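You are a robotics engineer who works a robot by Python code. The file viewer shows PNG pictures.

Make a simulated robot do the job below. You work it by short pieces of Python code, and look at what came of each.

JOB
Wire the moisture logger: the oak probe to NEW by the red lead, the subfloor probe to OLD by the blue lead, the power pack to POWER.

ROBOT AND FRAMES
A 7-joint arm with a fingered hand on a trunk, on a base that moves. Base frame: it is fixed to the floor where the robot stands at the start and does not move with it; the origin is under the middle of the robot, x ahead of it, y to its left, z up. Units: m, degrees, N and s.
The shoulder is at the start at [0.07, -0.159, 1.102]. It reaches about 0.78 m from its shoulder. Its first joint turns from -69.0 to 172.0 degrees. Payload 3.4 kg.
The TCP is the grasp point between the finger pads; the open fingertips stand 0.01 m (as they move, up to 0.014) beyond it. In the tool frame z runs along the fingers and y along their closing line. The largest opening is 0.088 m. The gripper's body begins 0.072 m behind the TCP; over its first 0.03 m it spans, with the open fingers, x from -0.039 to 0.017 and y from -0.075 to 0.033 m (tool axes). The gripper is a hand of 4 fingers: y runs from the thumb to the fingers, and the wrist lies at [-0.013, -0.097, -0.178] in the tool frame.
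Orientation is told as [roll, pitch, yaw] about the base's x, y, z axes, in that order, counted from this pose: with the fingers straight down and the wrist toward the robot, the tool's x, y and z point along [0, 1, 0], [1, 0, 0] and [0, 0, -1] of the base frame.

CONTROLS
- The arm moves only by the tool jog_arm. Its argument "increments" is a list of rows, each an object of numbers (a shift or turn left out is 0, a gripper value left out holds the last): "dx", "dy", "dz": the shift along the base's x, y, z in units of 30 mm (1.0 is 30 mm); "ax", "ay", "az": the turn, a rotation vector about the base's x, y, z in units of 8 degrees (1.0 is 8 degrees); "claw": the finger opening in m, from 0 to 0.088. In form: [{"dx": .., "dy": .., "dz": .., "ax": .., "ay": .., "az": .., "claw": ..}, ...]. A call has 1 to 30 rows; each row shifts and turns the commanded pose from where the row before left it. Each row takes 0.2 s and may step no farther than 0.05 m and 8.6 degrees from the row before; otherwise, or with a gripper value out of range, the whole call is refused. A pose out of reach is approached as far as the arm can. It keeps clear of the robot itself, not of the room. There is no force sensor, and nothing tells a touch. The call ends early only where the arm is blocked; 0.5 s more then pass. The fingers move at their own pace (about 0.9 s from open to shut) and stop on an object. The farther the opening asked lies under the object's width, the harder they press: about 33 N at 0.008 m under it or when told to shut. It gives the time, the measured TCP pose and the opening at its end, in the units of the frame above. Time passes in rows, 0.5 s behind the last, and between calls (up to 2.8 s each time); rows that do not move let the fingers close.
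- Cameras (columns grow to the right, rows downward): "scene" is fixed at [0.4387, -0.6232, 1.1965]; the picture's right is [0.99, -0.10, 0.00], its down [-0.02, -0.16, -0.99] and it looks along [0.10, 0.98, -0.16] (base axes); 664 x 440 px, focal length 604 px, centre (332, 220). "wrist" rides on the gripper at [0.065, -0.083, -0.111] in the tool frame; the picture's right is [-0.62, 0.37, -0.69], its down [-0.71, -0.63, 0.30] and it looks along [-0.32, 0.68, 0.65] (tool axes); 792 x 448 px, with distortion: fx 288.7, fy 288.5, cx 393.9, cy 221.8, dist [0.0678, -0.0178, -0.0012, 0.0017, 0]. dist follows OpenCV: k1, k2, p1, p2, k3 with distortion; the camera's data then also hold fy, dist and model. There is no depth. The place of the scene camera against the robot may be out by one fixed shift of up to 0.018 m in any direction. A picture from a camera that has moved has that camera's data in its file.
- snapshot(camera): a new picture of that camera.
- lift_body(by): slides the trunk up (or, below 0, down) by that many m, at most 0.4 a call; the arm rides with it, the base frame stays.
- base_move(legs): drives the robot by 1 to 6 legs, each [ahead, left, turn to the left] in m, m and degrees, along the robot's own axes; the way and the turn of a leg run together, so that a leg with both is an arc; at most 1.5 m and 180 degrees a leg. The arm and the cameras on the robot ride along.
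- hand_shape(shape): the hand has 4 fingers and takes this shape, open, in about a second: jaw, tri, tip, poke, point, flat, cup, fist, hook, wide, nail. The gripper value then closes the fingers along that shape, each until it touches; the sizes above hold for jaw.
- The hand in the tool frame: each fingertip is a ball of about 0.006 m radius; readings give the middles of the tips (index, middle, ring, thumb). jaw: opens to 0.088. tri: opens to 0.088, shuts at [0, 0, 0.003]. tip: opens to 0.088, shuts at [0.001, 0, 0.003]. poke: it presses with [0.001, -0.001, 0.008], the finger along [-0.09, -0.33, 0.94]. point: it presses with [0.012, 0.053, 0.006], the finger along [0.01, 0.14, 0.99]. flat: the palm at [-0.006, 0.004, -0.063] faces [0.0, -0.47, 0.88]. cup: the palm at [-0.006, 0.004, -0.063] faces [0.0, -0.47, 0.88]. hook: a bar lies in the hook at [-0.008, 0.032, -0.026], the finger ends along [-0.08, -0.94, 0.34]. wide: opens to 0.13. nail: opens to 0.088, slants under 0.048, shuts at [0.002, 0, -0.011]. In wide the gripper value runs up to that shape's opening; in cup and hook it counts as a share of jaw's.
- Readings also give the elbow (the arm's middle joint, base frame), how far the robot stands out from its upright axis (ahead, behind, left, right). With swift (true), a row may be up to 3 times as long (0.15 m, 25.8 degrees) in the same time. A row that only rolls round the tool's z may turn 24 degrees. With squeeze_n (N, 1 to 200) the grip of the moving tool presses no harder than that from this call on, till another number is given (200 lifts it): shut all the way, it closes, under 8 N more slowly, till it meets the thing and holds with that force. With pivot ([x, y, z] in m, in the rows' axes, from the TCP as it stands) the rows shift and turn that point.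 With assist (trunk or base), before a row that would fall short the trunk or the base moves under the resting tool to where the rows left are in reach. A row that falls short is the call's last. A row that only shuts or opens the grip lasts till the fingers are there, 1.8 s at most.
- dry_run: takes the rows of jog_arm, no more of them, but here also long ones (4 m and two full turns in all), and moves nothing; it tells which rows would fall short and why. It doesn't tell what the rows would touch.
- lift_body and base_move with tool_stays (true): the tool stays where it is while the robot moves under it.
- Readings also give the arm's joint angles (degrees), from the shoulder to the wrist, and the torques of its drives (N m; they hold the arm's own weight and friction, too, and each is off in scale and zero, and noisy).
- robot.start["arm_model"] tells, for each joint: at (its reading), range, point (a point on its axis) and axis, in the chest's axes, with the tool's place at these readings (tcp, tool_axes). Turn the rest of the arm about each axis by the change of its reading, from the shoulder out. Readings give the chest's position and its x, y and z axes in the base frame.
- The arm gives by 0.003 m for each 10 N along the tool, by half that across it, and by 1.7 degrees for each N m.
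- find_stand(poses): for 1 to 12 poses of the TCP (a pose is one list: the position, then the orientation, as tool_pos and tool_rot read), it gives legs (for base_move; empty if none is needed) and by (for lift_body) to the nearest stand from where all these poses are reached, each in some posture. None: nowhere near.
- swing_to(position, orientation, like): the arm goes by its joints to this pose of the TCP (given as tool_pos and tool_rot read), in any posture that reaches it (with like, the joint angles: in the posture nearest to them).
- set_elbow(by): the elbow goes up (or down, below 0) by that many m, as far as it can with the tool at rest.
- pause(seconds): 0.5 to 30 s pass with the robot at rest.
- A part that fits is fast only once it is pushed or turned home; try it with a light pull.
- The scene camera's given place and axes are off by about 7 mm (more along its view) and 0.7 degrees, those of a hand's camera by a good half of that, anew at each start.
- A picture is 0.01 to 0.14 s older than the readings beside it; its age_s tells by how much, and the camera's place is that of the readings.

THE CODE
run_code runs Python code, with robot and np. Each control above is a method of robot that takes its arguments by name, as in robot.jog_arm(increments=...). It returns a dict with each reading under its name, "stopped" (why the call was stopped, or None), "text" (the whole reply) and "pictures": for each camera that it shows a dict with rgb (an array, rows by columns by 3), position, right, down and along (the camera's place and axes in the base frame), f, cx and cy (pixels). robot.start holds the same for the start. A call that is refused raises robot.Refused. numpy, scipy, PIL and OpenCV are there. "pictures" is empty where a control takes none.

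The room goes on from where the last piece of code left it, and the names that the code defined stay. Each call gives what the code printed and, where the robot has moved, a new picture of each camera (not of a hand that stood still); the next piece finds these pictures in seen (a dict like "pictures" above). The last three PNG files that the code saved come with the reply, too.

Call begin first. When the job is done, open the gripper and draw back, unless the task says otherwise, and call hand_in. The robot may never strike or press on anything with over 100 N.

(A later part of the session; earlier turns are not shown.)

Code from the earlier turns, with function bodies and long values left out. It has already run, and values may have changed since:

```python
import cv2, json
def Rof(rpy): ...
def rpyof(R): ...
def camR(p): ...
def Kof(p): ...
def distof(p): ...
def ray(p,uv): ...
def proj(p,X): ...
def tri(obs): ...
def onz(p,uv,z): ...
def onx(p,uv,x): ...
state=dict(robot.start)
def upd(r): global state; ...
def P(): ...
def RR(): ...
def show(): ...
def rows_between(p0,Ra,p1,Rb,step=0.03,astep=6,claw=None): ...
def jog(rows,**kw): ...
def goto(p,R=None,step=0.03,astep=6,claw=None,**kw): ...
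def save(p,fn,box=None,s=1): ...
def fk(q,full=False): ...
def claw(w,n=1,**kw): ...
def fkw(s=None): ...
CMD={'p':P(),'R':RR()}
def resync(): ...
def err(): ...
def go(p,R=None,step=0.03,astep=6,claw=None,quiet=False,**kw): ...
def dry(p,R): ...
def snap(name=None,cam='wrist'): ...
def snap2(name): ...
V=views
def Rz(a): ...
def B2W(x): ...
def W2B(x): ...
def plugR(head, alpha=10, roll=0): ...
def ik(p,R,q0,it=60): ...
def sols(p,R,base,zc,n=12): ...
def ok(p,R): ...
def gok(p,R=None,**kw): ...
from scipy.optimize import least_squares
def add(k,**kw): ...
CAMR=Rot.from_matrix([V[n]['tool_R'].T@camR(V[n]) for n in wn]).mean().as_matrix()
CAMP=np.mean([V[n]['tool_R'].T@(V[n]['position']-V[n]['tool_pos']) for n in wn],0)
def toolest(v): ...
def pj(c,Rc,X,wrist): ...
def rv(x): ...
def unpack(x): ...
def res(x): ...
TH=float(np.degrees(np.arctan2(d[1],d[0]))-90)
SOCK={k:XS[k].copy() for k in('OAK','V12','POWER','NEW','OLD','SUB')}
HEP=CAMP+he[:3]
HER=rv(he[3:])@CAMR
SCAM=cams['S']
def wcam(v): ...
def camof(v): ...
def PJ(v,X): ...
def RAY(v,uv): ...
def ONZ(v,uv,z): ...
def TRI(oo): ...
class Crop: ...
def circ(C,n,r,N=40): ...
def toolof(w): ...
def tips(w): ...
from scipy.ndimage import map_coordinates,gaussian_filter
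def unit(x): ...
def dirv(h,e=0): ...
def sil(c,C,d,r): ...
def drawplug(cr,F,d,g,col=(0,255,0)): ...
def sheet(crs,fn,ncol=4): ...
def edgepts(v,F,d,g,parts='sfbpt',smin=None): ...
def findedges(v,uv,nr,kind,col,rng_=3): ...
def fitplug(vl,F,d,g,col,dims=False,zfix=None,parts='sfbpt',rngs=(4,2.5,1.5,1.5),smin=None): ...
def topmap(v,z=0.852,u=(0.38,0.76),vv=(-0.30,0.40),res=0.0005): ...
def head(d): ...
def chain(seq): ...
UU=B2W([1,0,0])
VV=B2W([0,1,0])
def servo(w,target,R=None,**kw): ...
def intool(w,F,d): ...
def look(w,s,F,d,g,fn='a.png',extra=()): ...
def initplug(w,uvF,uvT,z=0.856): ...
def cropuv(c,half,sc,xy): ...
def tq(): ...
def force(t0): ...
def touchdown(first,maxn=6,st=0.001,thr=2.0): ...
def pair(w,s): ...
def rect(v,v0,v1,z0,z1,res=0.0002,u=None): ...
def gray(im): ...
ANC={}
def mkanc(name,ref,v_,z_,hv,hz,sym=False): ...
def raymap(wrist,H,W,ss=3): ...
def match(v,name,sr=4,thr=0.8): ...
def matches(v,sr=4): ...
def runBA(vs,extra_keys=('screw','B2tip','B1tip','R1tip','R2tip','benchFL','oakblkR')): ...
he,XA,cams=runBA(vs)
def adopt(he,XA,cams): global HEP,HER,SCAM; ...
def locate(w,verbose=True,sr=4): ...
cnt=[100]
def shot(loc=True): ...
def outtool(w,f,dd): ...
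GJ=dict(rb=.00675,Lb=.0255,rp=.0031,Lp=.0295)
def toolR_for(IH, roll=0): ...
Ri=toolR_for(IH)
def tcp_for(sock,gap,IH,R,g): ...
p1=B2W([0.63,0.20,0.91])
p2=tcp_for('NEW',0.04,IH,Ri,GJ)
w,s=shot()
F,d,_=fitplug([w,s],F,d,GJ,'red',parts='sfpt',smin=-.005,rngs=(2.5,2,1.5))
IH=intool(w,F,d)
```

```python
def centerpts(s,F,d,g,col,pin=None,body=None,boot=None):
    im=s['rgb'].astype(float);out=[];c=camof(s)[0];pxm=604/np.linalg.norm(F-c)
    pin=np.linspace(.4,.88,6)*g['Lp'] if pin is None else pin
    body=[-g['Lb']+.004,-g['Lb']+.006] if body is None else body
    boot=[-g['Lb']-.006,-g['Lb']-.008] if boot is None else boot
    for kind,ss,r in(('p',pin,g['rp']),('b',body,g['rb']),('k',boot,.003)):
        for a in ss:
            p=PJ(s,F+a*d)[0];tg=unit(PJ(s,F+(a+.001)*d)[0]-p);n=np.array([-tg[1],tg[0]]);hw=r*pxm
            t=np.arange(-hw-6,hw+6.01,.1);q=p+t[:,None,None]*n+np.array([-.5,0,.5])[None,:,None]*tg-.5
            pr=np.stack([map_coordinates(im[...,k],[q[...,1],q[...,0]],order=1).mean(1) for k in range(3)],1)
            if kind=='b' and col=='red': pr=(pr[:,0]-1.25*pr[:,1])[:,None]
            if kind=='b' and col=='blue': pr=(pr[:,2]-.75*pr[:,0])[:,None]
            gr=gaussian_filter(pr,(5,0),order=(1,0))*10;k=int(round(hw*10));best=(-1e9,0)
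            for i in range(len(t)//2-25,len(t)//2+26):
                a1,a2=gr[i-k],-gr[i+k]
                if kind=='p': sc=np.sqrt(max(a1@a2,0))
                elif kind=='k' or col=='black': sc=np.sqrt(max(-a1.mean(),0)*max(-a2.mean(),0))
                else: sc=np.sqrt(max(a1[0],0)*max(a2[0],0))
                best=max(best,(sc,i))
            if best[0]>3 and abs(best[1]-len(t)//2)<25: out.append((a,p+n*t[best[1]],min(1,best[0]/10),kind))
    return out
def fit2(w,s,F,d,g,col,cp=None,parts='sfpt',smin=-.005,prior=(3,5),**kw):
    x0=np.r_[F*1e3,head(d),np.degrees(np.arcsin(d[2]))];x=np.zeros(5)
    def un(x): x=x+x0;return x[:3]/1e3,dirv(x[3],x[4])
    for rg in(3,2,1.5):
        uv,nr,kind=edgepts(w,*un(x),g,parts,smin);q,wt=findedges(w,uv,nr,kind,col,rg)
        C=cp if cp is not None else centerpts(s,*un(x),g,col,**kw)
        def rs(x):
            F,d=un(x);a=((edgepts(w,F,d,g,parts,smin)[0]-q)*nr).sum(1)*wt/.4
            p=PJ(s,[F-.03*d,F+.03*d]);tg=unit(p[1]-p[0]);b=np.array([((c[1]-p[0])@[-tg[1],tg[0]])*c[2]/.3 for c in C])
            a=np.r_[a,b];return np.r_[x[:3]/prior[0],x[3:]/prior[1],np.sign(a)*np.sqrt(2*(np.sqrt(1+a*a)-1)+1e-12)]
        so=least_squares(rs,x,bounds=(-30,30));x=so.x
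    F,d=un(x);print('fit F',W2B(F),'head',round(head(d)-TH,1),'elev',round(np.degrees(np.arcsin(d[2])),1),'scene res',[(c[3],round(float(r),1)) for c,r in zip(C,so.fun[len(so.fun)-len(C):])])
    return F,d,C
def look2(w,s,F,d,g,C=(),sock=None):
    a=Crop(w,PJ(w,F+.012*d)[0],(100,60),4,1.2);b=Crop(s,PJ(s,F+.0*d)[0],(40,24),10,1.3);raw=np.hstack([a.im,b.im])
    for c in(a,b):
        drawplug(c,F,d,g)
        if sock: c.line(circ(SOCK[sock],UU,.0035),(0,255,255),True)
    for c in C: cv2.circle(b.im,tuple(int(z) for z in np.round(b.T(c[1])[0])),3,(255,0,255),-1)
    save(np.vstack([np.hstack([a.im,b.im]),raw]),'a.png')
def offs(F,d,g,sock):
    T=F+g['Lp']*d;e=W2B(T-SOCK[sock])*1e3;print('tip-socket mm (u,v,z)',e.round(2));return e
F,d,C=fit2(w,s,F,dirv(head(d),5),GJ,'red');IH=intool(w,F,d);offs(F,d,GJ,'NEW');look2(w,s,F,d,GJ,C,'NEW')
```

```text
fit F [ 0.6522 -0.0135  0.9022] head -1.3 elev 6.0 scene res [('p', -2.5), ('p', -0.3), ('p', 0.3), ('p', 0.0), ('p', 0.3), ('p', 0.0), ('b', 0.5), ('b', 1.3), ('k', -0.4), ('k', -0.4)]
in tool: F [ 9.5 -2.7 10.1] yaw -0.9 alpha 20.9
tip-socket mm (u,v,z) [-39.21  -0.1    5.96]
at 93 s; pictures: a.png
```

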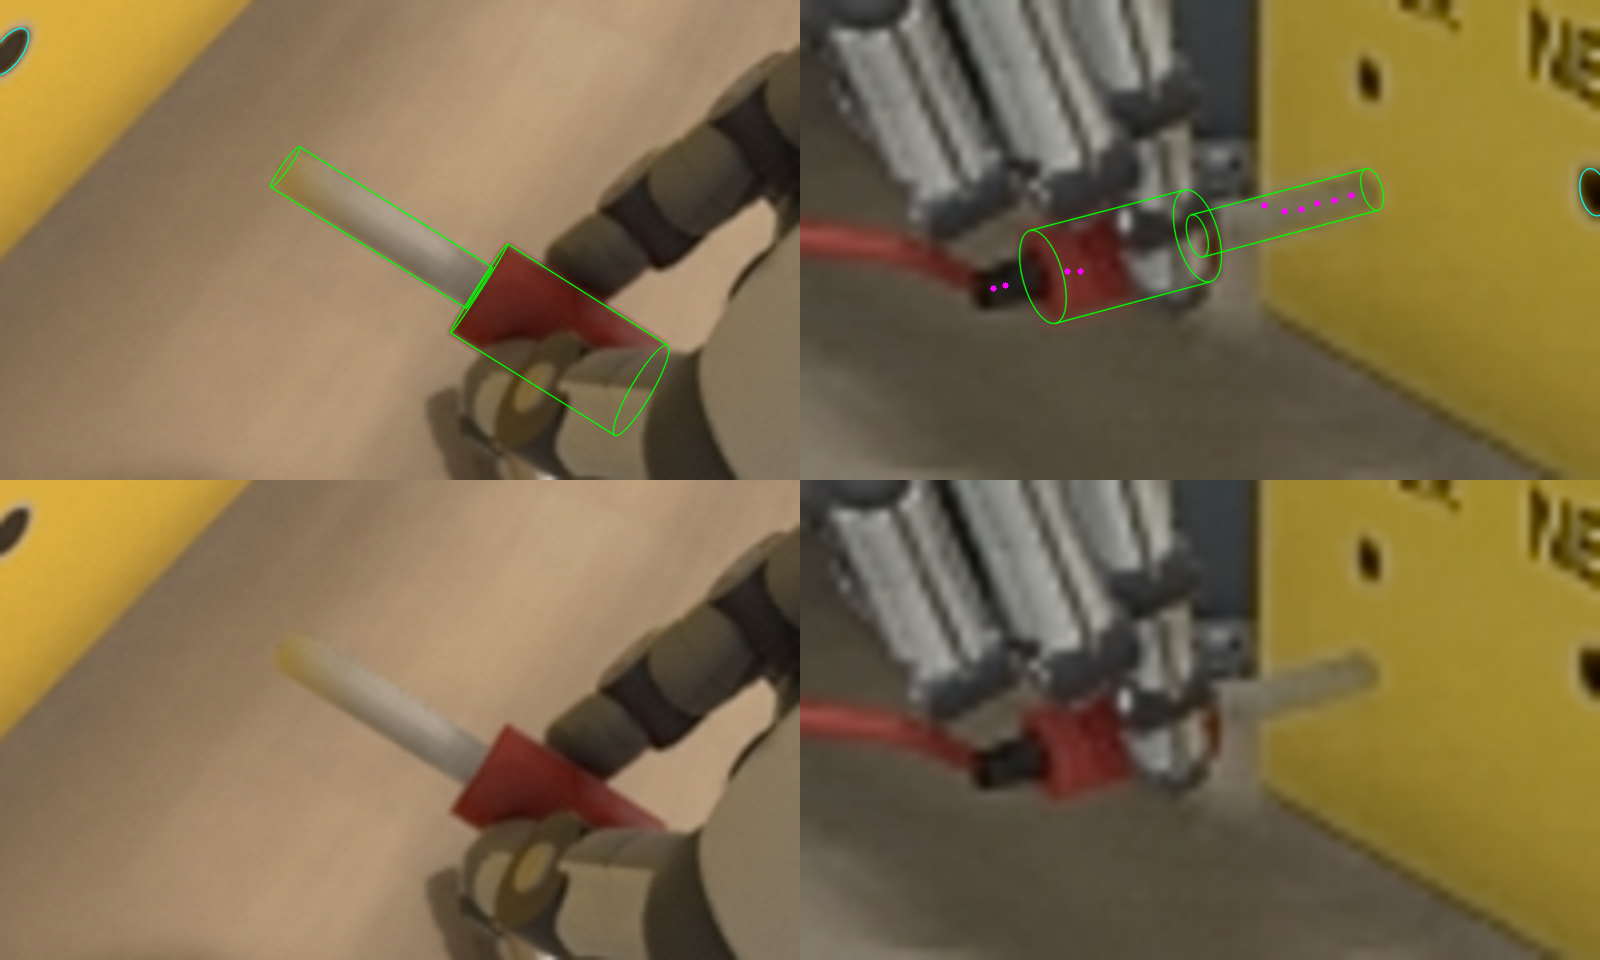

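```python
def align(w,F,d,g,sock,gap,rot=True,gain=1.0,**kw):
    p,R=toolof(w);T=F+g['Lp']*d
    dR=np.eye(3)
    if rot:
        ax=np.cross(d,UU);dR=rv(unit(ax)*np.arcsin(np.linalg.norm(ax))) if np.linalg.norm(ax)>1e-6 else dR
    Tn=SOCK[sock]-gap*UU;pn=Tn+dR@(p-T);dp=pn-p
    dp=dp@UU*UU+gain*(dp-dp@UU*UU)
    return go(CMD['p']+dp,dR@CMD['R'],step=kw.get('step',.006),astep=2)
def measure(sock,g,col,**kw):
    global IH,F,d,w,s
    w,s=shot();F,d=outtool(w,*IH);F,d,C=fit2(w,s,F,d,g,col,**kw);IH=intool(w,F,d);e=offs(F,d,g,sock);look2(w,s,F,d,g,C,sock);return e
align(w,F,d,GJ,'NEW',.012);e=measure('NEW',GJ,'red');show()
```

```text
read-cmd mm [-0.6  1.4  2.1] deg [ 0.3  0.1 -0.2] | fk-cmd [-2.3  2.9  2.3] [ 0.4 -0.1 -0.2] grip 0.0046
locate n=10 shift [ 0.4 -0.3 -0.2] rms px 0.1 sd [0.03 0.03 0.06]
fit F [ 0.6788 -0.0135  0.8981] head 0.1 elev 0.3 scene res [('p', -1.0), ('p', -1.2), ('p', -0.2), ('p', 0.5), ('p', 0.8), ('p', -0.2), ('b', 0.7), ('b', 0.4), ('k', -0.0), ('k', -0.3)]
in tool: F [ 9.5 -2.7 10.1] yaw -1.0 alpha 20.7
tip-socket mm (u,v,z) [-12.45   0.54  -1.1 ]
t 94.2 pos [0.6364, 0.1973, 0.9043] rot [20.9, 0.2, -72.4] grip 0.0046 q [113.0, 120.5, 66.7, 92.2, 36.8, 90.1, -53.1] base [-0.0689, 0.2395, 72.1] chest [-0.0687, 0.2372, 1.143] elbow [0.3112, 0.079, 1.0883]
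at 94 s; pictures: scene, wrist, a.png
```

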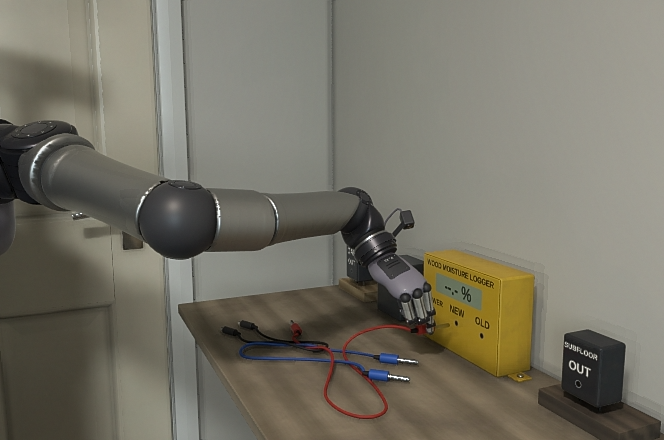

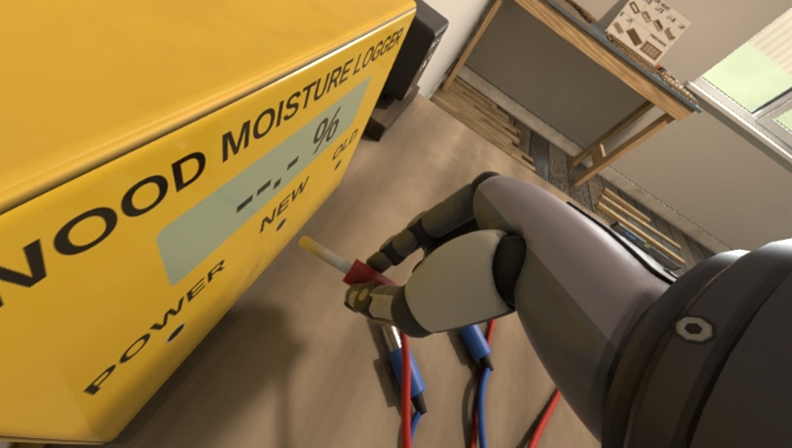

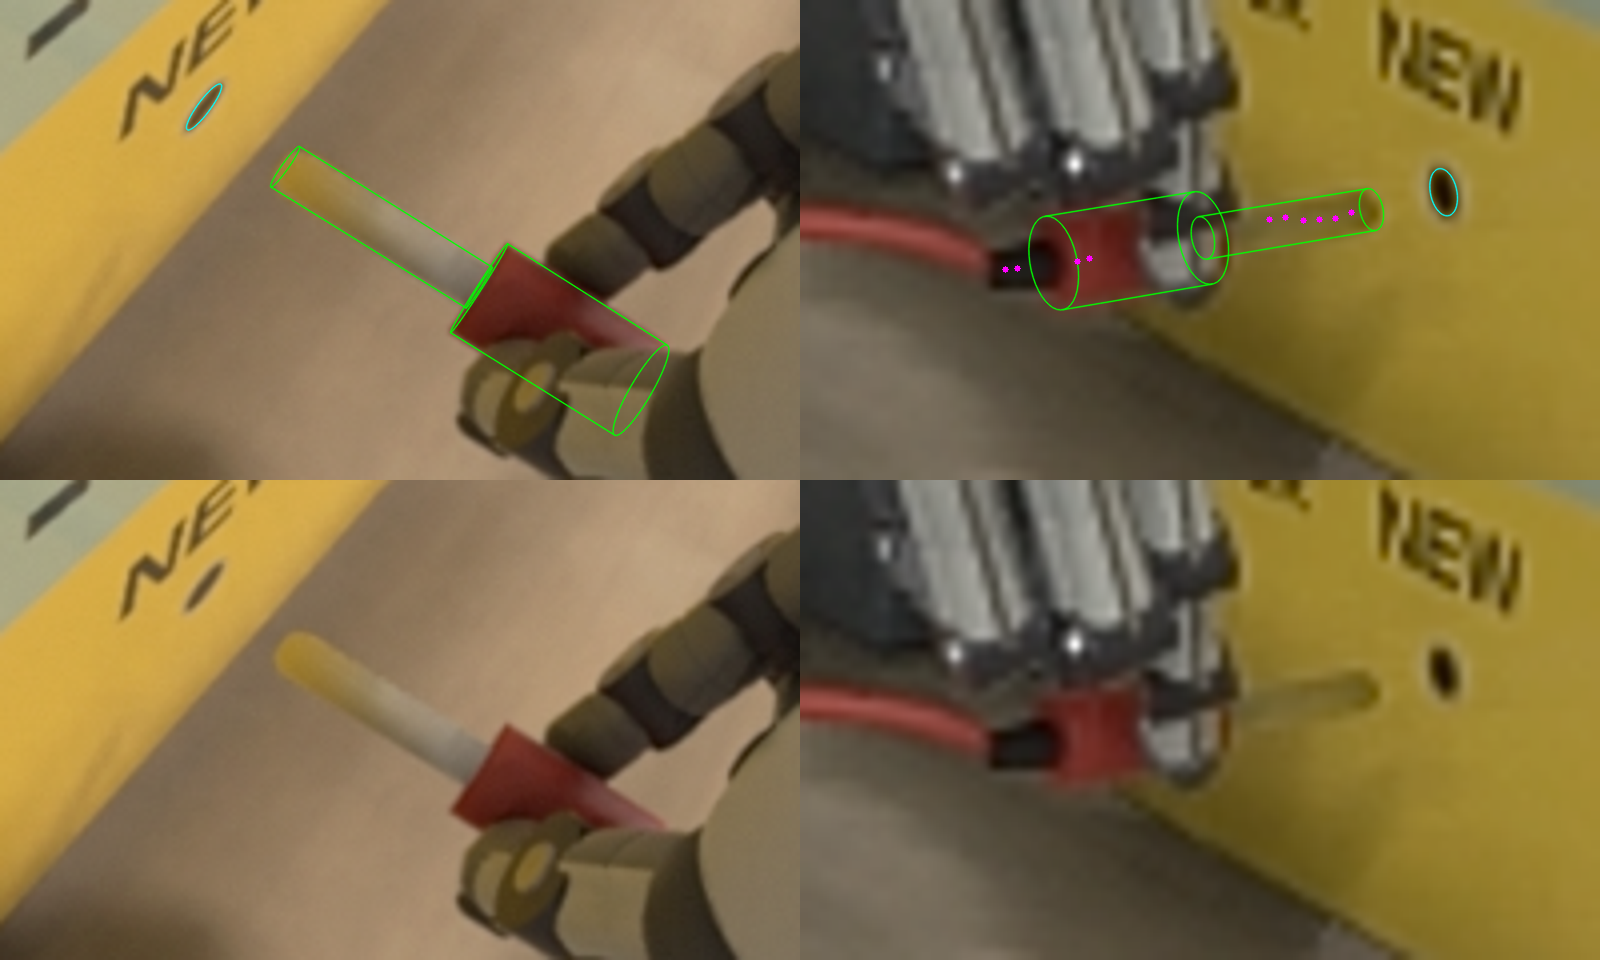

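```python
align(w,F,d,GJ,'NEW',.003,rot=False,step=.003);e=measure('NEW',GJ,'red');print(tq())
```

```text
read-cmd mm [-0.1  0.9  2.9] deg [ 0.3  0.1 -0.2] | fk-cmd [-1.9  2.2  2.6] [ 0.3 -0.1 -0.2] grip 0.0046
locate n=9 shift [ 0.6 -0.3  0.1] rms px 0.11 sd [0.03 0.04 0.07]
fit F [ 0.6885 -0.0152  0.8998] head -0.2 elev 0.1 scene res [('p', -0.8), ('p', -0.1), ('p', -0.4), ('p', -0.1), ('p', 0.6), ('b', 0.5), ('b', 0.5), ('k', 0.0), ('k', -0.6)]
in tool: F [ 9.5 -2.8 10.1] yaw -0.8 alpha 20.8
tip-socket mm (u,v,z) [-2.7  -1.25  0.52]
[ 0.57 -5.74  5.52  0.61 -0.49 -0.06 -0.03]
at 95 s; pictures: scene, wrist, a.png
```

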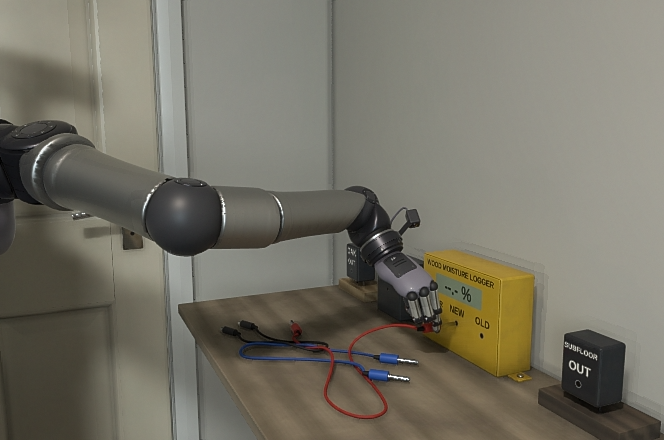

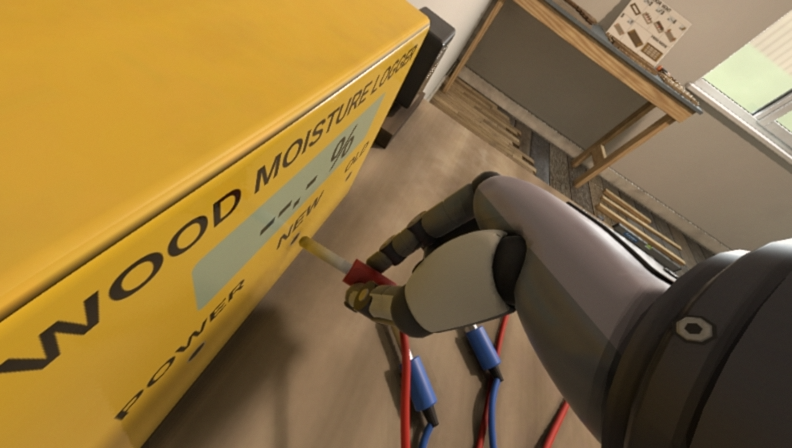

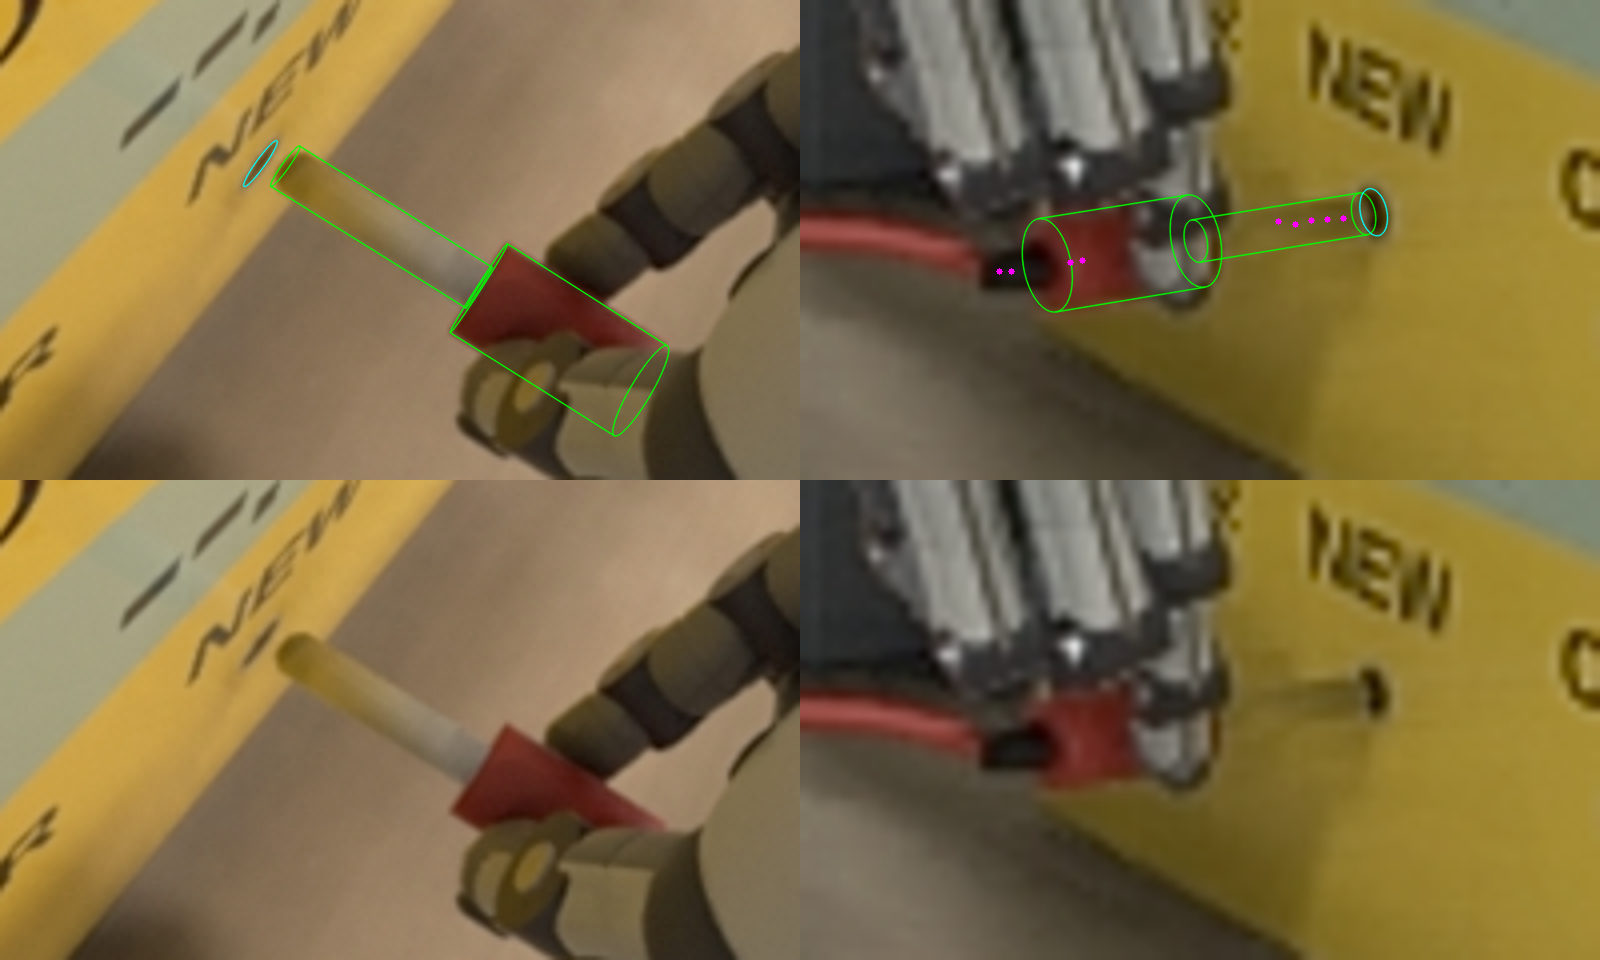

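```python
align(w,F,d,GJ,'NEW',.001,rot=False,gain=.8,step=.003);e=measure('NEW',GJ,'red');print(tq())
```

```text
read-cmd mm [ 0.7 -0.4  1.5] deg [ 0.4 -0.  -0.2] | fk-cmd [-1.7  2.   1.8] [ 0.3 -0.1 -0.2] grip 0.0046
locate n=8 shift [0.2 0.1 0.4] rms px 0.11 sd [0.04 0.04 0.08]
fit F [ 0.6901 -0.0144  0.8988] head 0.0 elev 0.3 scene res [('p', -0.9), ('p', 0.1), ('p', 0.5), ('p', -0.2), ('p', -0.5), ('p', 0.2), ('b', -0.1), ('b', 0.2), ('k', -0.2), ('k', 0.1)]
in tool: F [ 9.5 -2.8 10. ] yaw -1.0 alpha 20.7
tip-socket mm (u,v,z) [-1.09 -0.33 -0.34]
[ 0.61 -5.68  5.4   0.45 -0.45 -0.04  0.03]
at 96 s; pictures: scene, wrist, a.png
```

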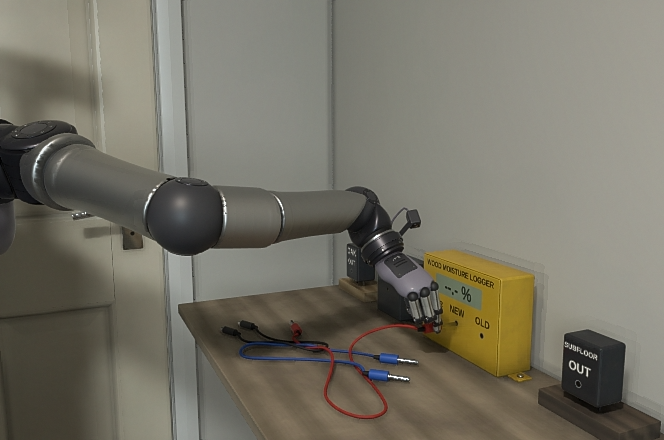

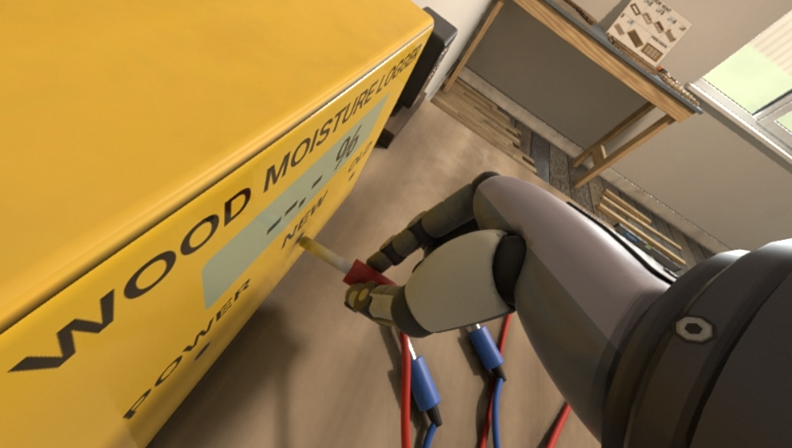

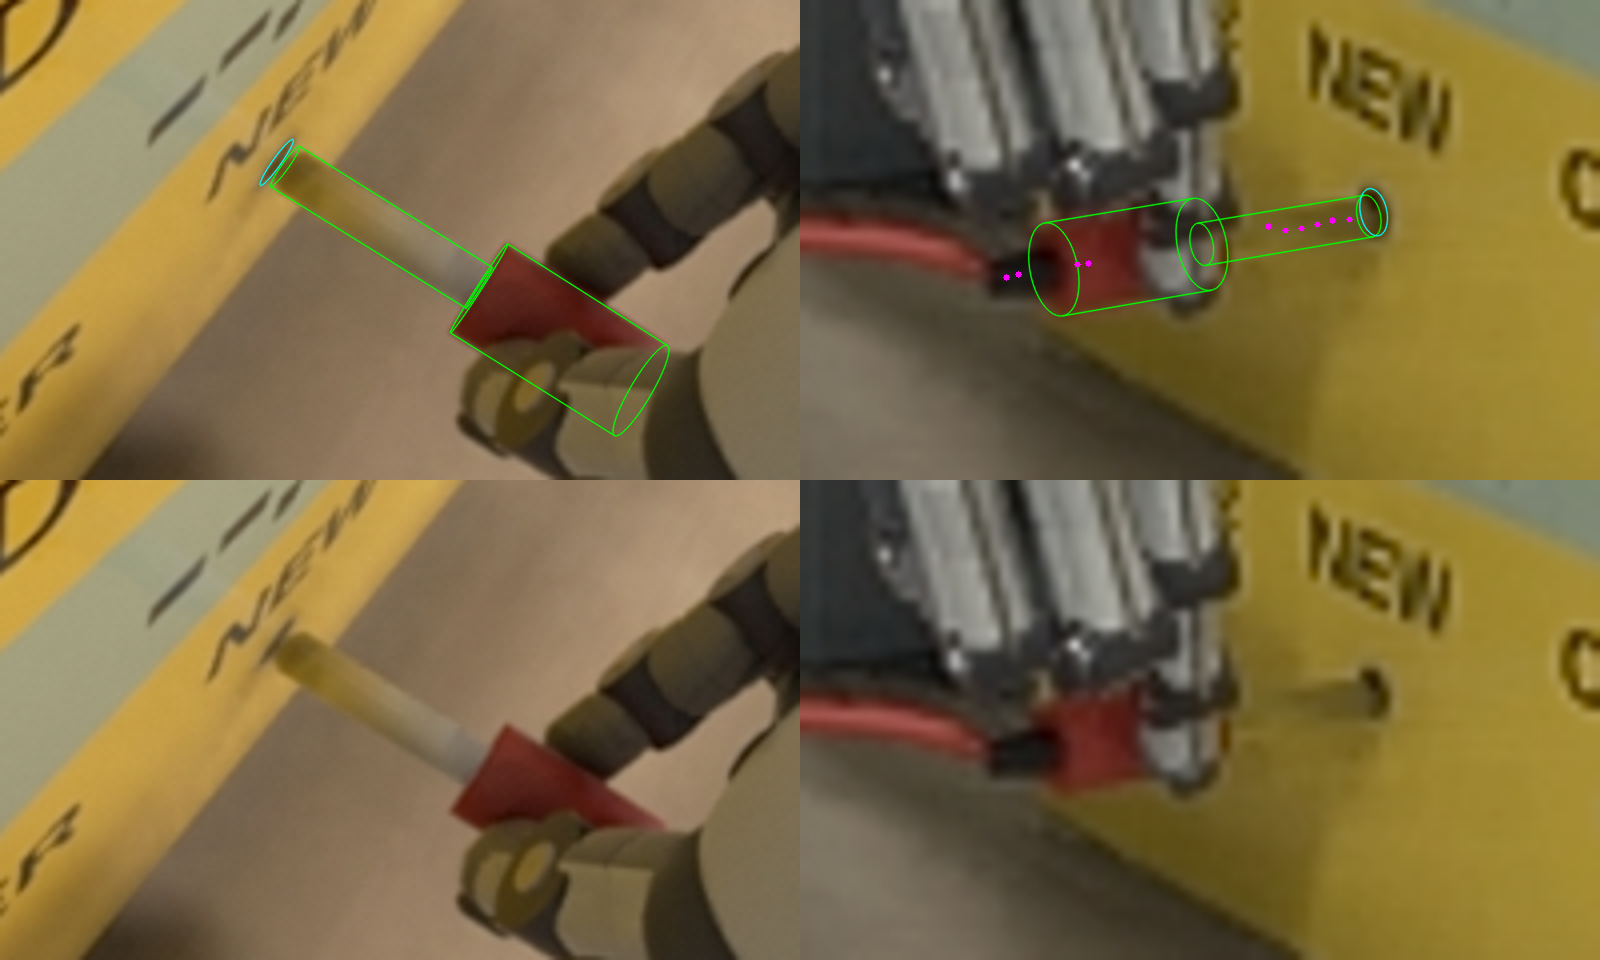

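```python
def depthshot(sock,g,col,t0=None,**kw):
    global IH,F,d,w,s
    w,s=shot();F,d=outtool(w,*IH);vis=float(np.clip((SOCK[sock]-F)@UU-.003,.007,g['Lp']))
    F,d,C=fit2(w,s,F,d,dict(g,Lp=vis),col,parts='sfp' if vis>.0075 else 'sf',pin=[],**kw);IH=intool(w,F,d)
    print('body front - socket mm',(W2B(F-SOCK[sock])*1e3).round(1),'force',None if t0 is None else W2B(force(t0)).round(1),'tips',state['fingertips'][0],state['fingertips'][3]);look2(w,s,F,d,g,C,sock)
t0=tq()
go(CMD['p']+B2W([.006,.0002,.0002]),step=.0015);depthshot('NEW',GJ,'red',t0)
```

```text
read-cmd mm [1.3 1.5 0.6] deg [ 0.4 -0.  -0.2] | fk-cmd [-1.7  3.2  1.9] [ 0.3 -0.1 -0.2] grip 0.0049
locate n=7 shift [ 0.1 -0.3  0.3] rms px 0.18 sd [0.04 0.04 0.08]
fit F [ 0.6965 -0.0134  0.8986] head -1.7 elev 0.8 scene res [('b', -0.1), ('b', -0.1), ('k', 0.2), ('k', -0.1)]
in tool: F [ 9.5 -2.3 10.2] yaw 0.8 alpha 20.2
body front - socket mm [-24.2   0.6  -0.7] force [-0.2  0.   0.3] tips [0.0008, 0.0088, 0.004] [0.0017, -0.0141, 0.003]
at 97 s; pictures: scene, wrist, a.png
```

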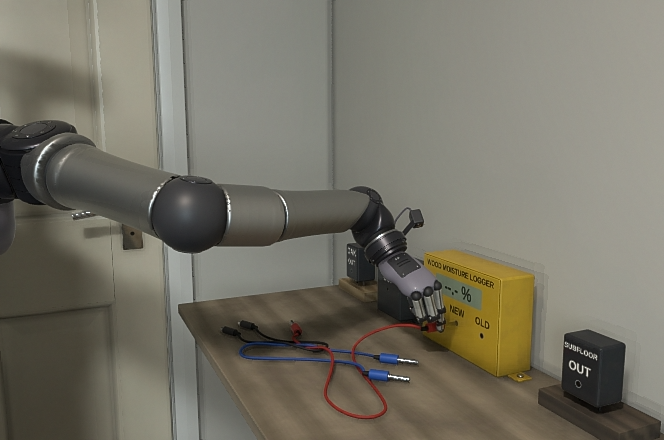

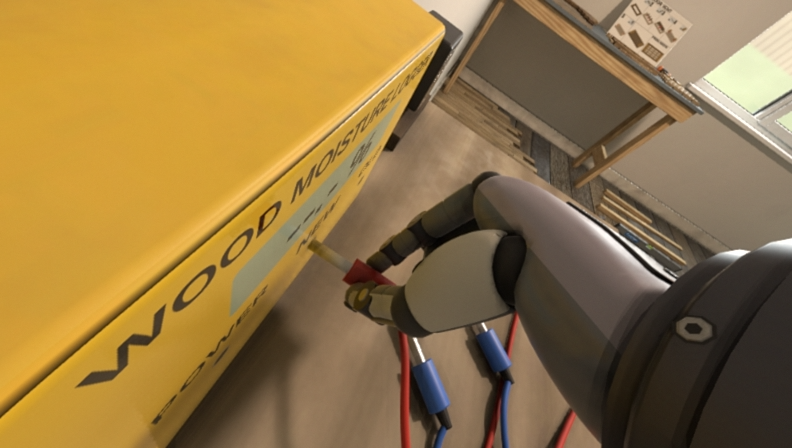

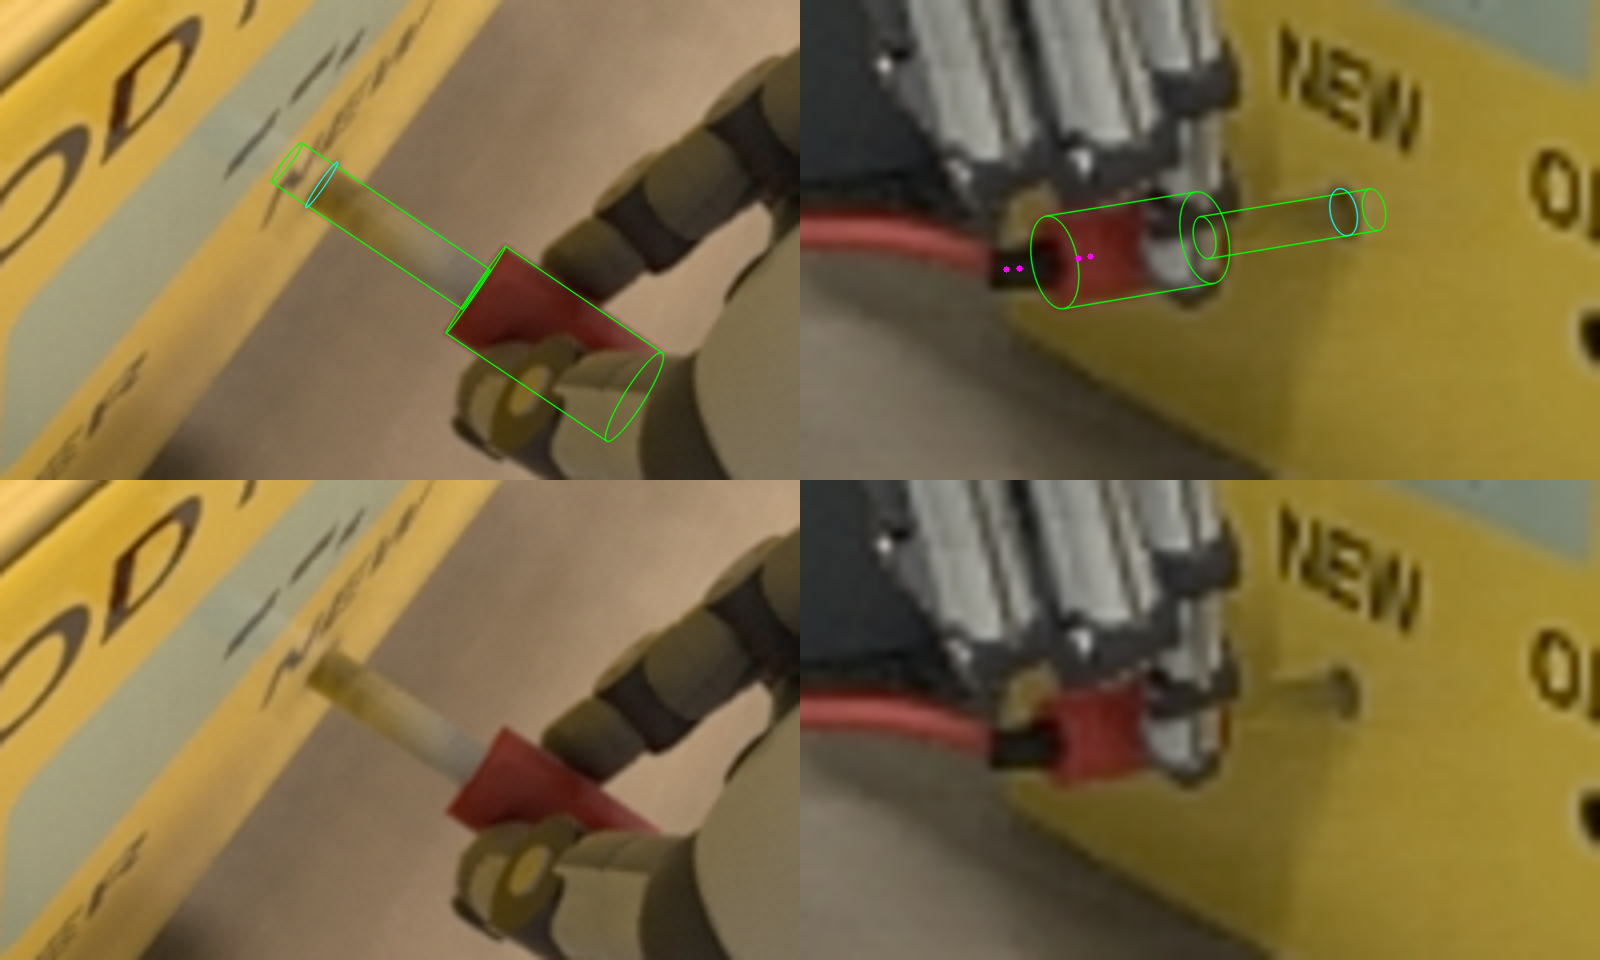

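```python
go(CMD['p']+B2W([.007,-.0005,.0004]),step=.0015);depthshot('NEW',GJ,'red',t0)
go(CMD['p']+B2W([.007,0,0]),step=.0015);depthshot('NEW',GJ,'red',t0)
```

```text
read-cmd mm [-0.7  0.3  1.6] deg [ 0.3  0.1 -0.2] | fk-cmd [-2.6  2.   1.9] [ 0.3 -0.  -0.2] grip 0.005
locate n=1 shift [ 0.9 -0.2  0.2] rms px 0.01 sd [0.14 0.15 0.58]
fit F [ 0.7017 -0.0147  0.8981] head -1.3 elev -2.0 scene res [('b', 0.2), ('b', -0.1), ('k', 0.1), ('k', -0.2)]
in tool: F [ 8.6 -2.1 11. ] yaw 0.2 alpha 22.9
body front - socket mm [-19.   -0.6  -1.3] force [-2.2 -0.5 -1.1] tips [0.0008, 0.0088, 0.004] [0.0017, -0.0141, 0.003]
  read-cmd mm [-1.4  1.2  1.7] deg [ 0.2  0.1 -0.2] | fk-cmd [-2.2  0.5  2.6] [ 0.3  0.1 -0.2] grip 0.0052
locate: no features
fit F [ 0.7072 -0.0146  0.8986] head -0.9 elev -1.2 scene res [('b', -0.1), ('b', -0.1), ('k', -0.2), ('k', 0.4)]
in tool: F [ 8.3 -2.3 10.6] yaw -0.1 alpha 22.0
body front - socket mm [-13.5  -0.6  -0.7] force [-3.8 -0.6 -0.4] tips [0.0008, 0.0088, 0.004] [0.0002, -0.0135, 0.0034]
at 100 s; pictures: scene, wrist, a.png
```

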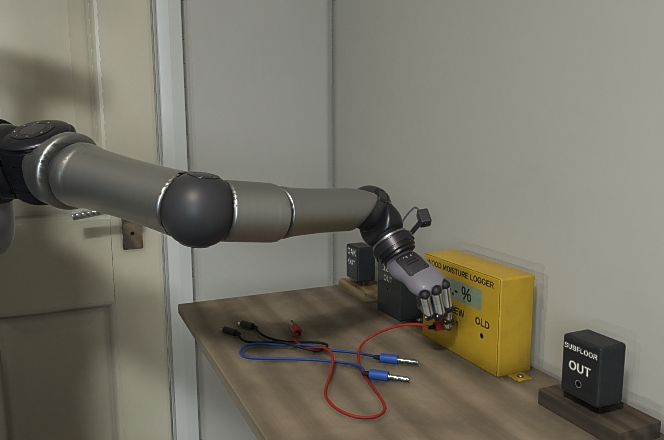

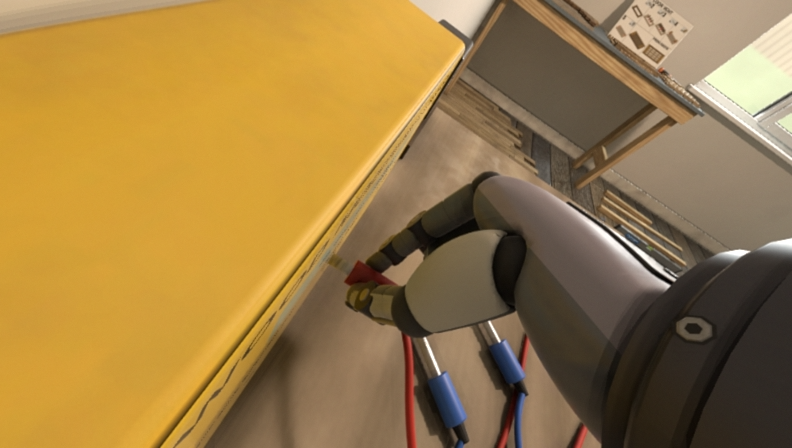

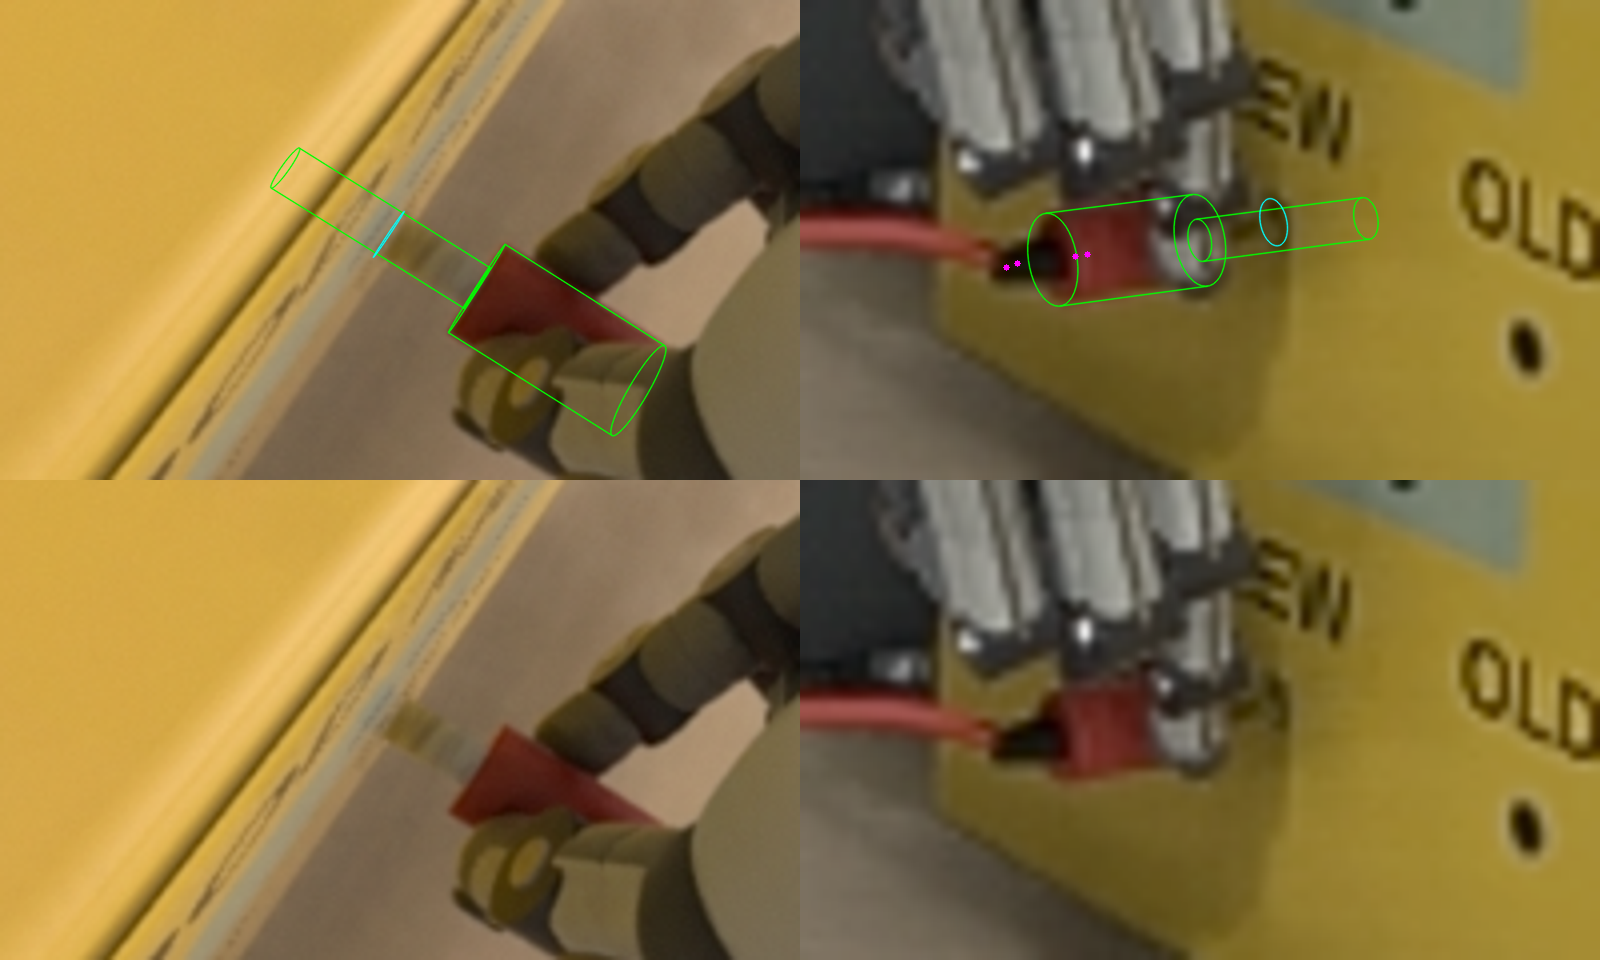

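```python
claw(0.022);print(state['fingertips'])
go(CMD['p']+B2W([-.0045,0,-.003]),step=.002);t0=tq()
claw(0.0,squeeze_n=20);IH=(IH[0]+CMD['R'].T@B2W([.0045,0,.003]),IH[1]);depthshot('NEW',GJ,'red',t0)
go(CMD['p']+B2W([.007,0,0]),step=.0015);depthshot('NEW',GJ,'red',t0)
```

```text
[[-0.0008, 0.0172, 0.0033], [-0.007, -0.0025, -0.0405], [-0.0203, -0.0057, -0.0467], [0.0003, -0.0184, 0.002]]
  read-cmd mm [0.6 0.2 1.2] deg [ 0.3 -0.1 -0.2] | fk-cmd [0.5 0.2 2.7] [ 0.4 -0.1 -0.2] grip 0.0234
locate: no features
fit F [ 0.7083 -0.0146  0.8995] head -0.5 elev -1.6 scene res [('b', -1.3), ('b', -0.2), ('k', 0.5), ('k', 0.2)]
in tool: F [12.9 -2.8  7.4] yaw -0.5 alpha 22.5
body front - socket mm [-12.4  -0.6   0.1] force [-0.6 -0.  -0.3] tips [0.001, 0.0076, 0.0028] [0.0002, -0.0134, 0.0025]
  read-cmd mm [-2.9 -0.1  2.4] deg [ 0.2 -0.  -0.3] | fk-cmd [-3.6 -0.   1.9] [ 0.2  0.1 -0.2] grip 0.0079
locate: no features
fit F [ 0.7091 -0.0152  0.8981] head -0.2 elev -3.1 scene res [('b', 0.3), ('b', 0.6), ('k', -0.2), ('k', -0.2)]
in tool: F [10.4 -1.9  8.5] yaw -0.9 alpha 24.0
body front - socket mm [-11.6  -1.2  -1.2] force [-10.2   0.6  -0.1] tips [0.001, 0.0076, 0.0028] [-0.0022, -0.0121, 0.0024]
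at 106 s; pictures: scene, wrist, a.png
```

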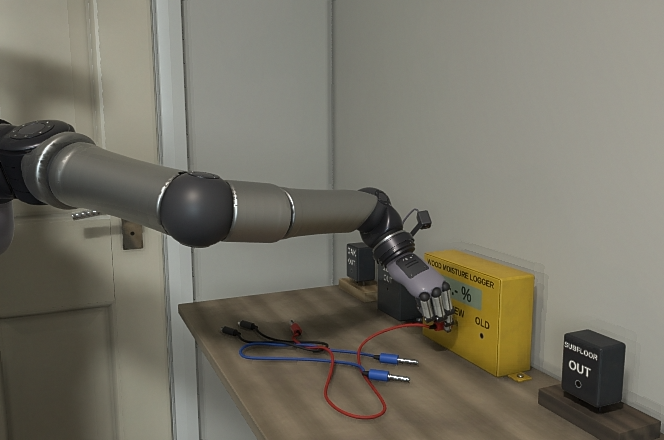

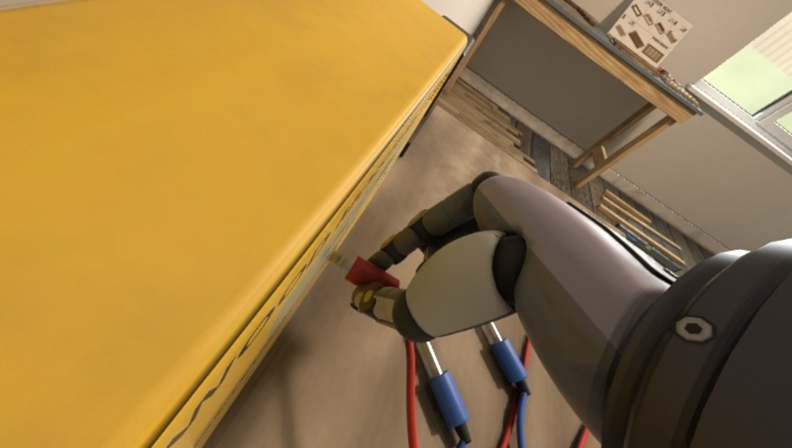

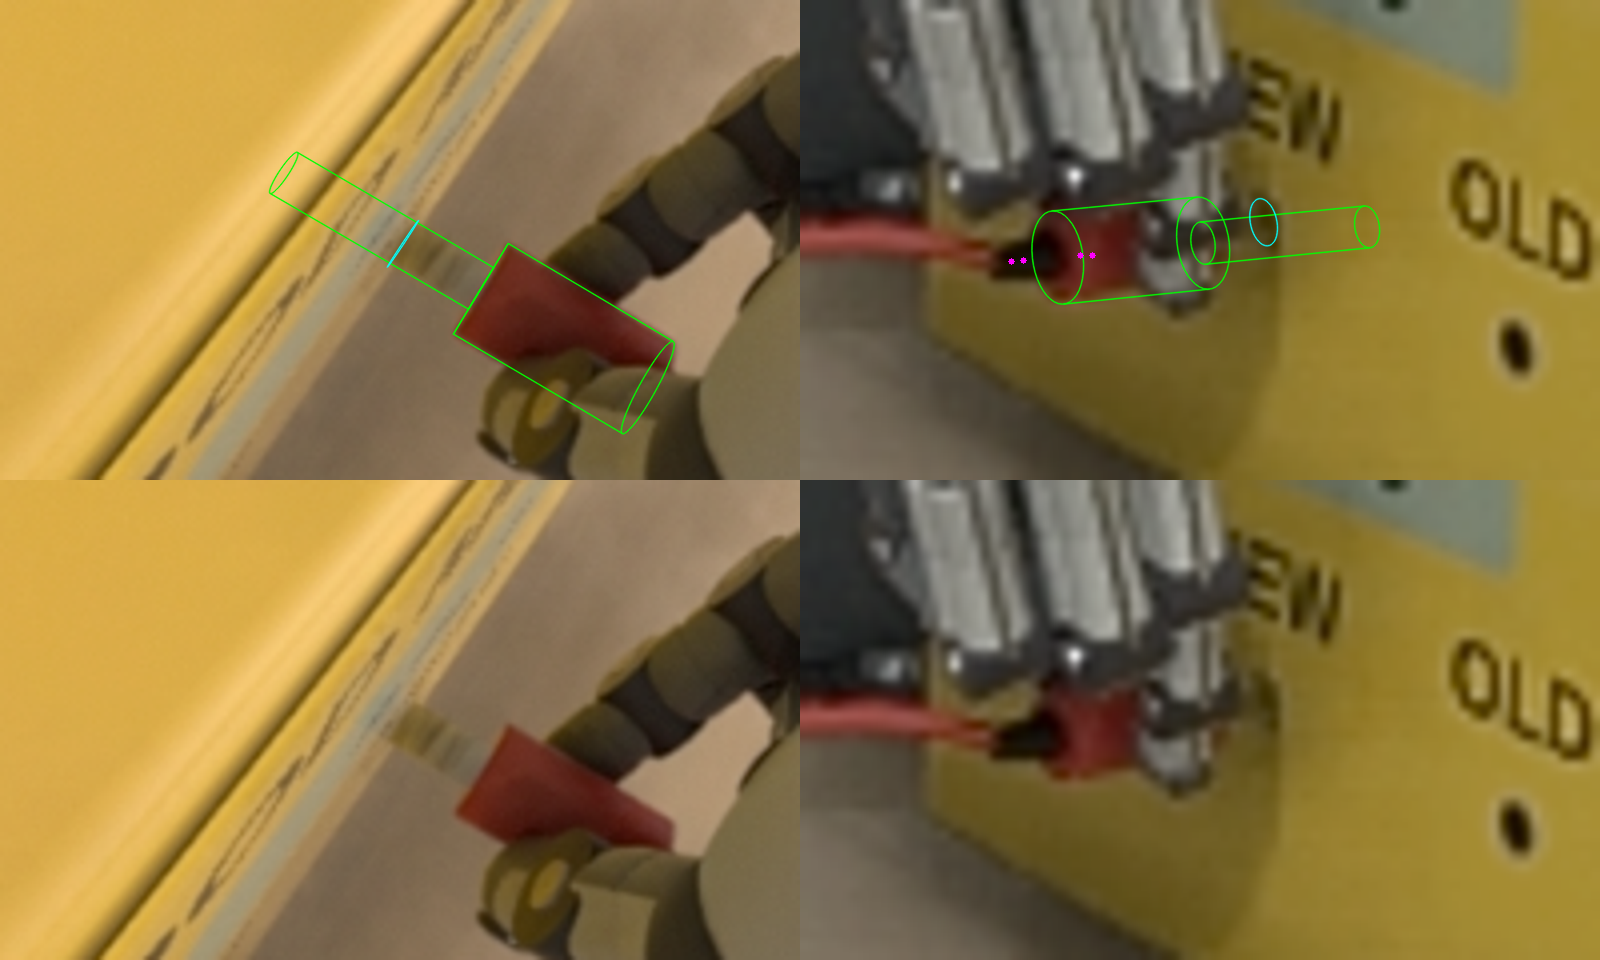

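```python
claw(0.0,squeeze_n=30)
for i in range(2):
    go(CMD['p']+B2W([.003,0,0]),step=.001);depthshot('NEW',GJ,'red',t0)
```

```text
read-cmd mm [-4.2 -1.   1.4] deg [ 0.2  0.3 -0.3] | fk-cmd [-5.  -1.4  2.2] [ 0.1  0.3 -0.4] grip 0.0063
locate: no features
fit F [ 0.7089 -0.0156  0.8981] head -0.2 elev -3.4 scene res [('b', -0.0), ('b', 0.3), ('k', -0.1), ('k', -0.0)]
in tool: F [ 8.9 -2.   7.9] yaw -0.9 alpha 24.0
body front - socket mm [-11.8  -1.6  -1.2] force [-14.4   3.6  -4.5] tips [0.001, 0.0076, 0.0028] [-0.0028, -0.0125, 0.0011]
  read-cmd mm [-3.9 -0.9  0.9] deg [ 0.2  0.3 -0.3] | fk-cmd [-5.1 -1.4  2.1] [ 0.1  0.3 -0.5] grip 0.0061
locate: no features
fit F [ 0.7111 -0.0153  0.8983] head 0.1 elev -2.7 scene res [('b', -0.0), ('b', -0.0), ('k', 0.2), ('k', -0.1)]
in tool: F [ 8.7 -2.5  7. ] yaw -1.2 alpha 23.3
body front - socket mm [-9.6 -1.3 -1. ] force [-15.5   3.4  -1.8] tips [0.001, 0.0076, 0.0028] [-0.0052, -0.0119, 0.0006]
at 109 s; pictures: scene, wrist, a.png
```

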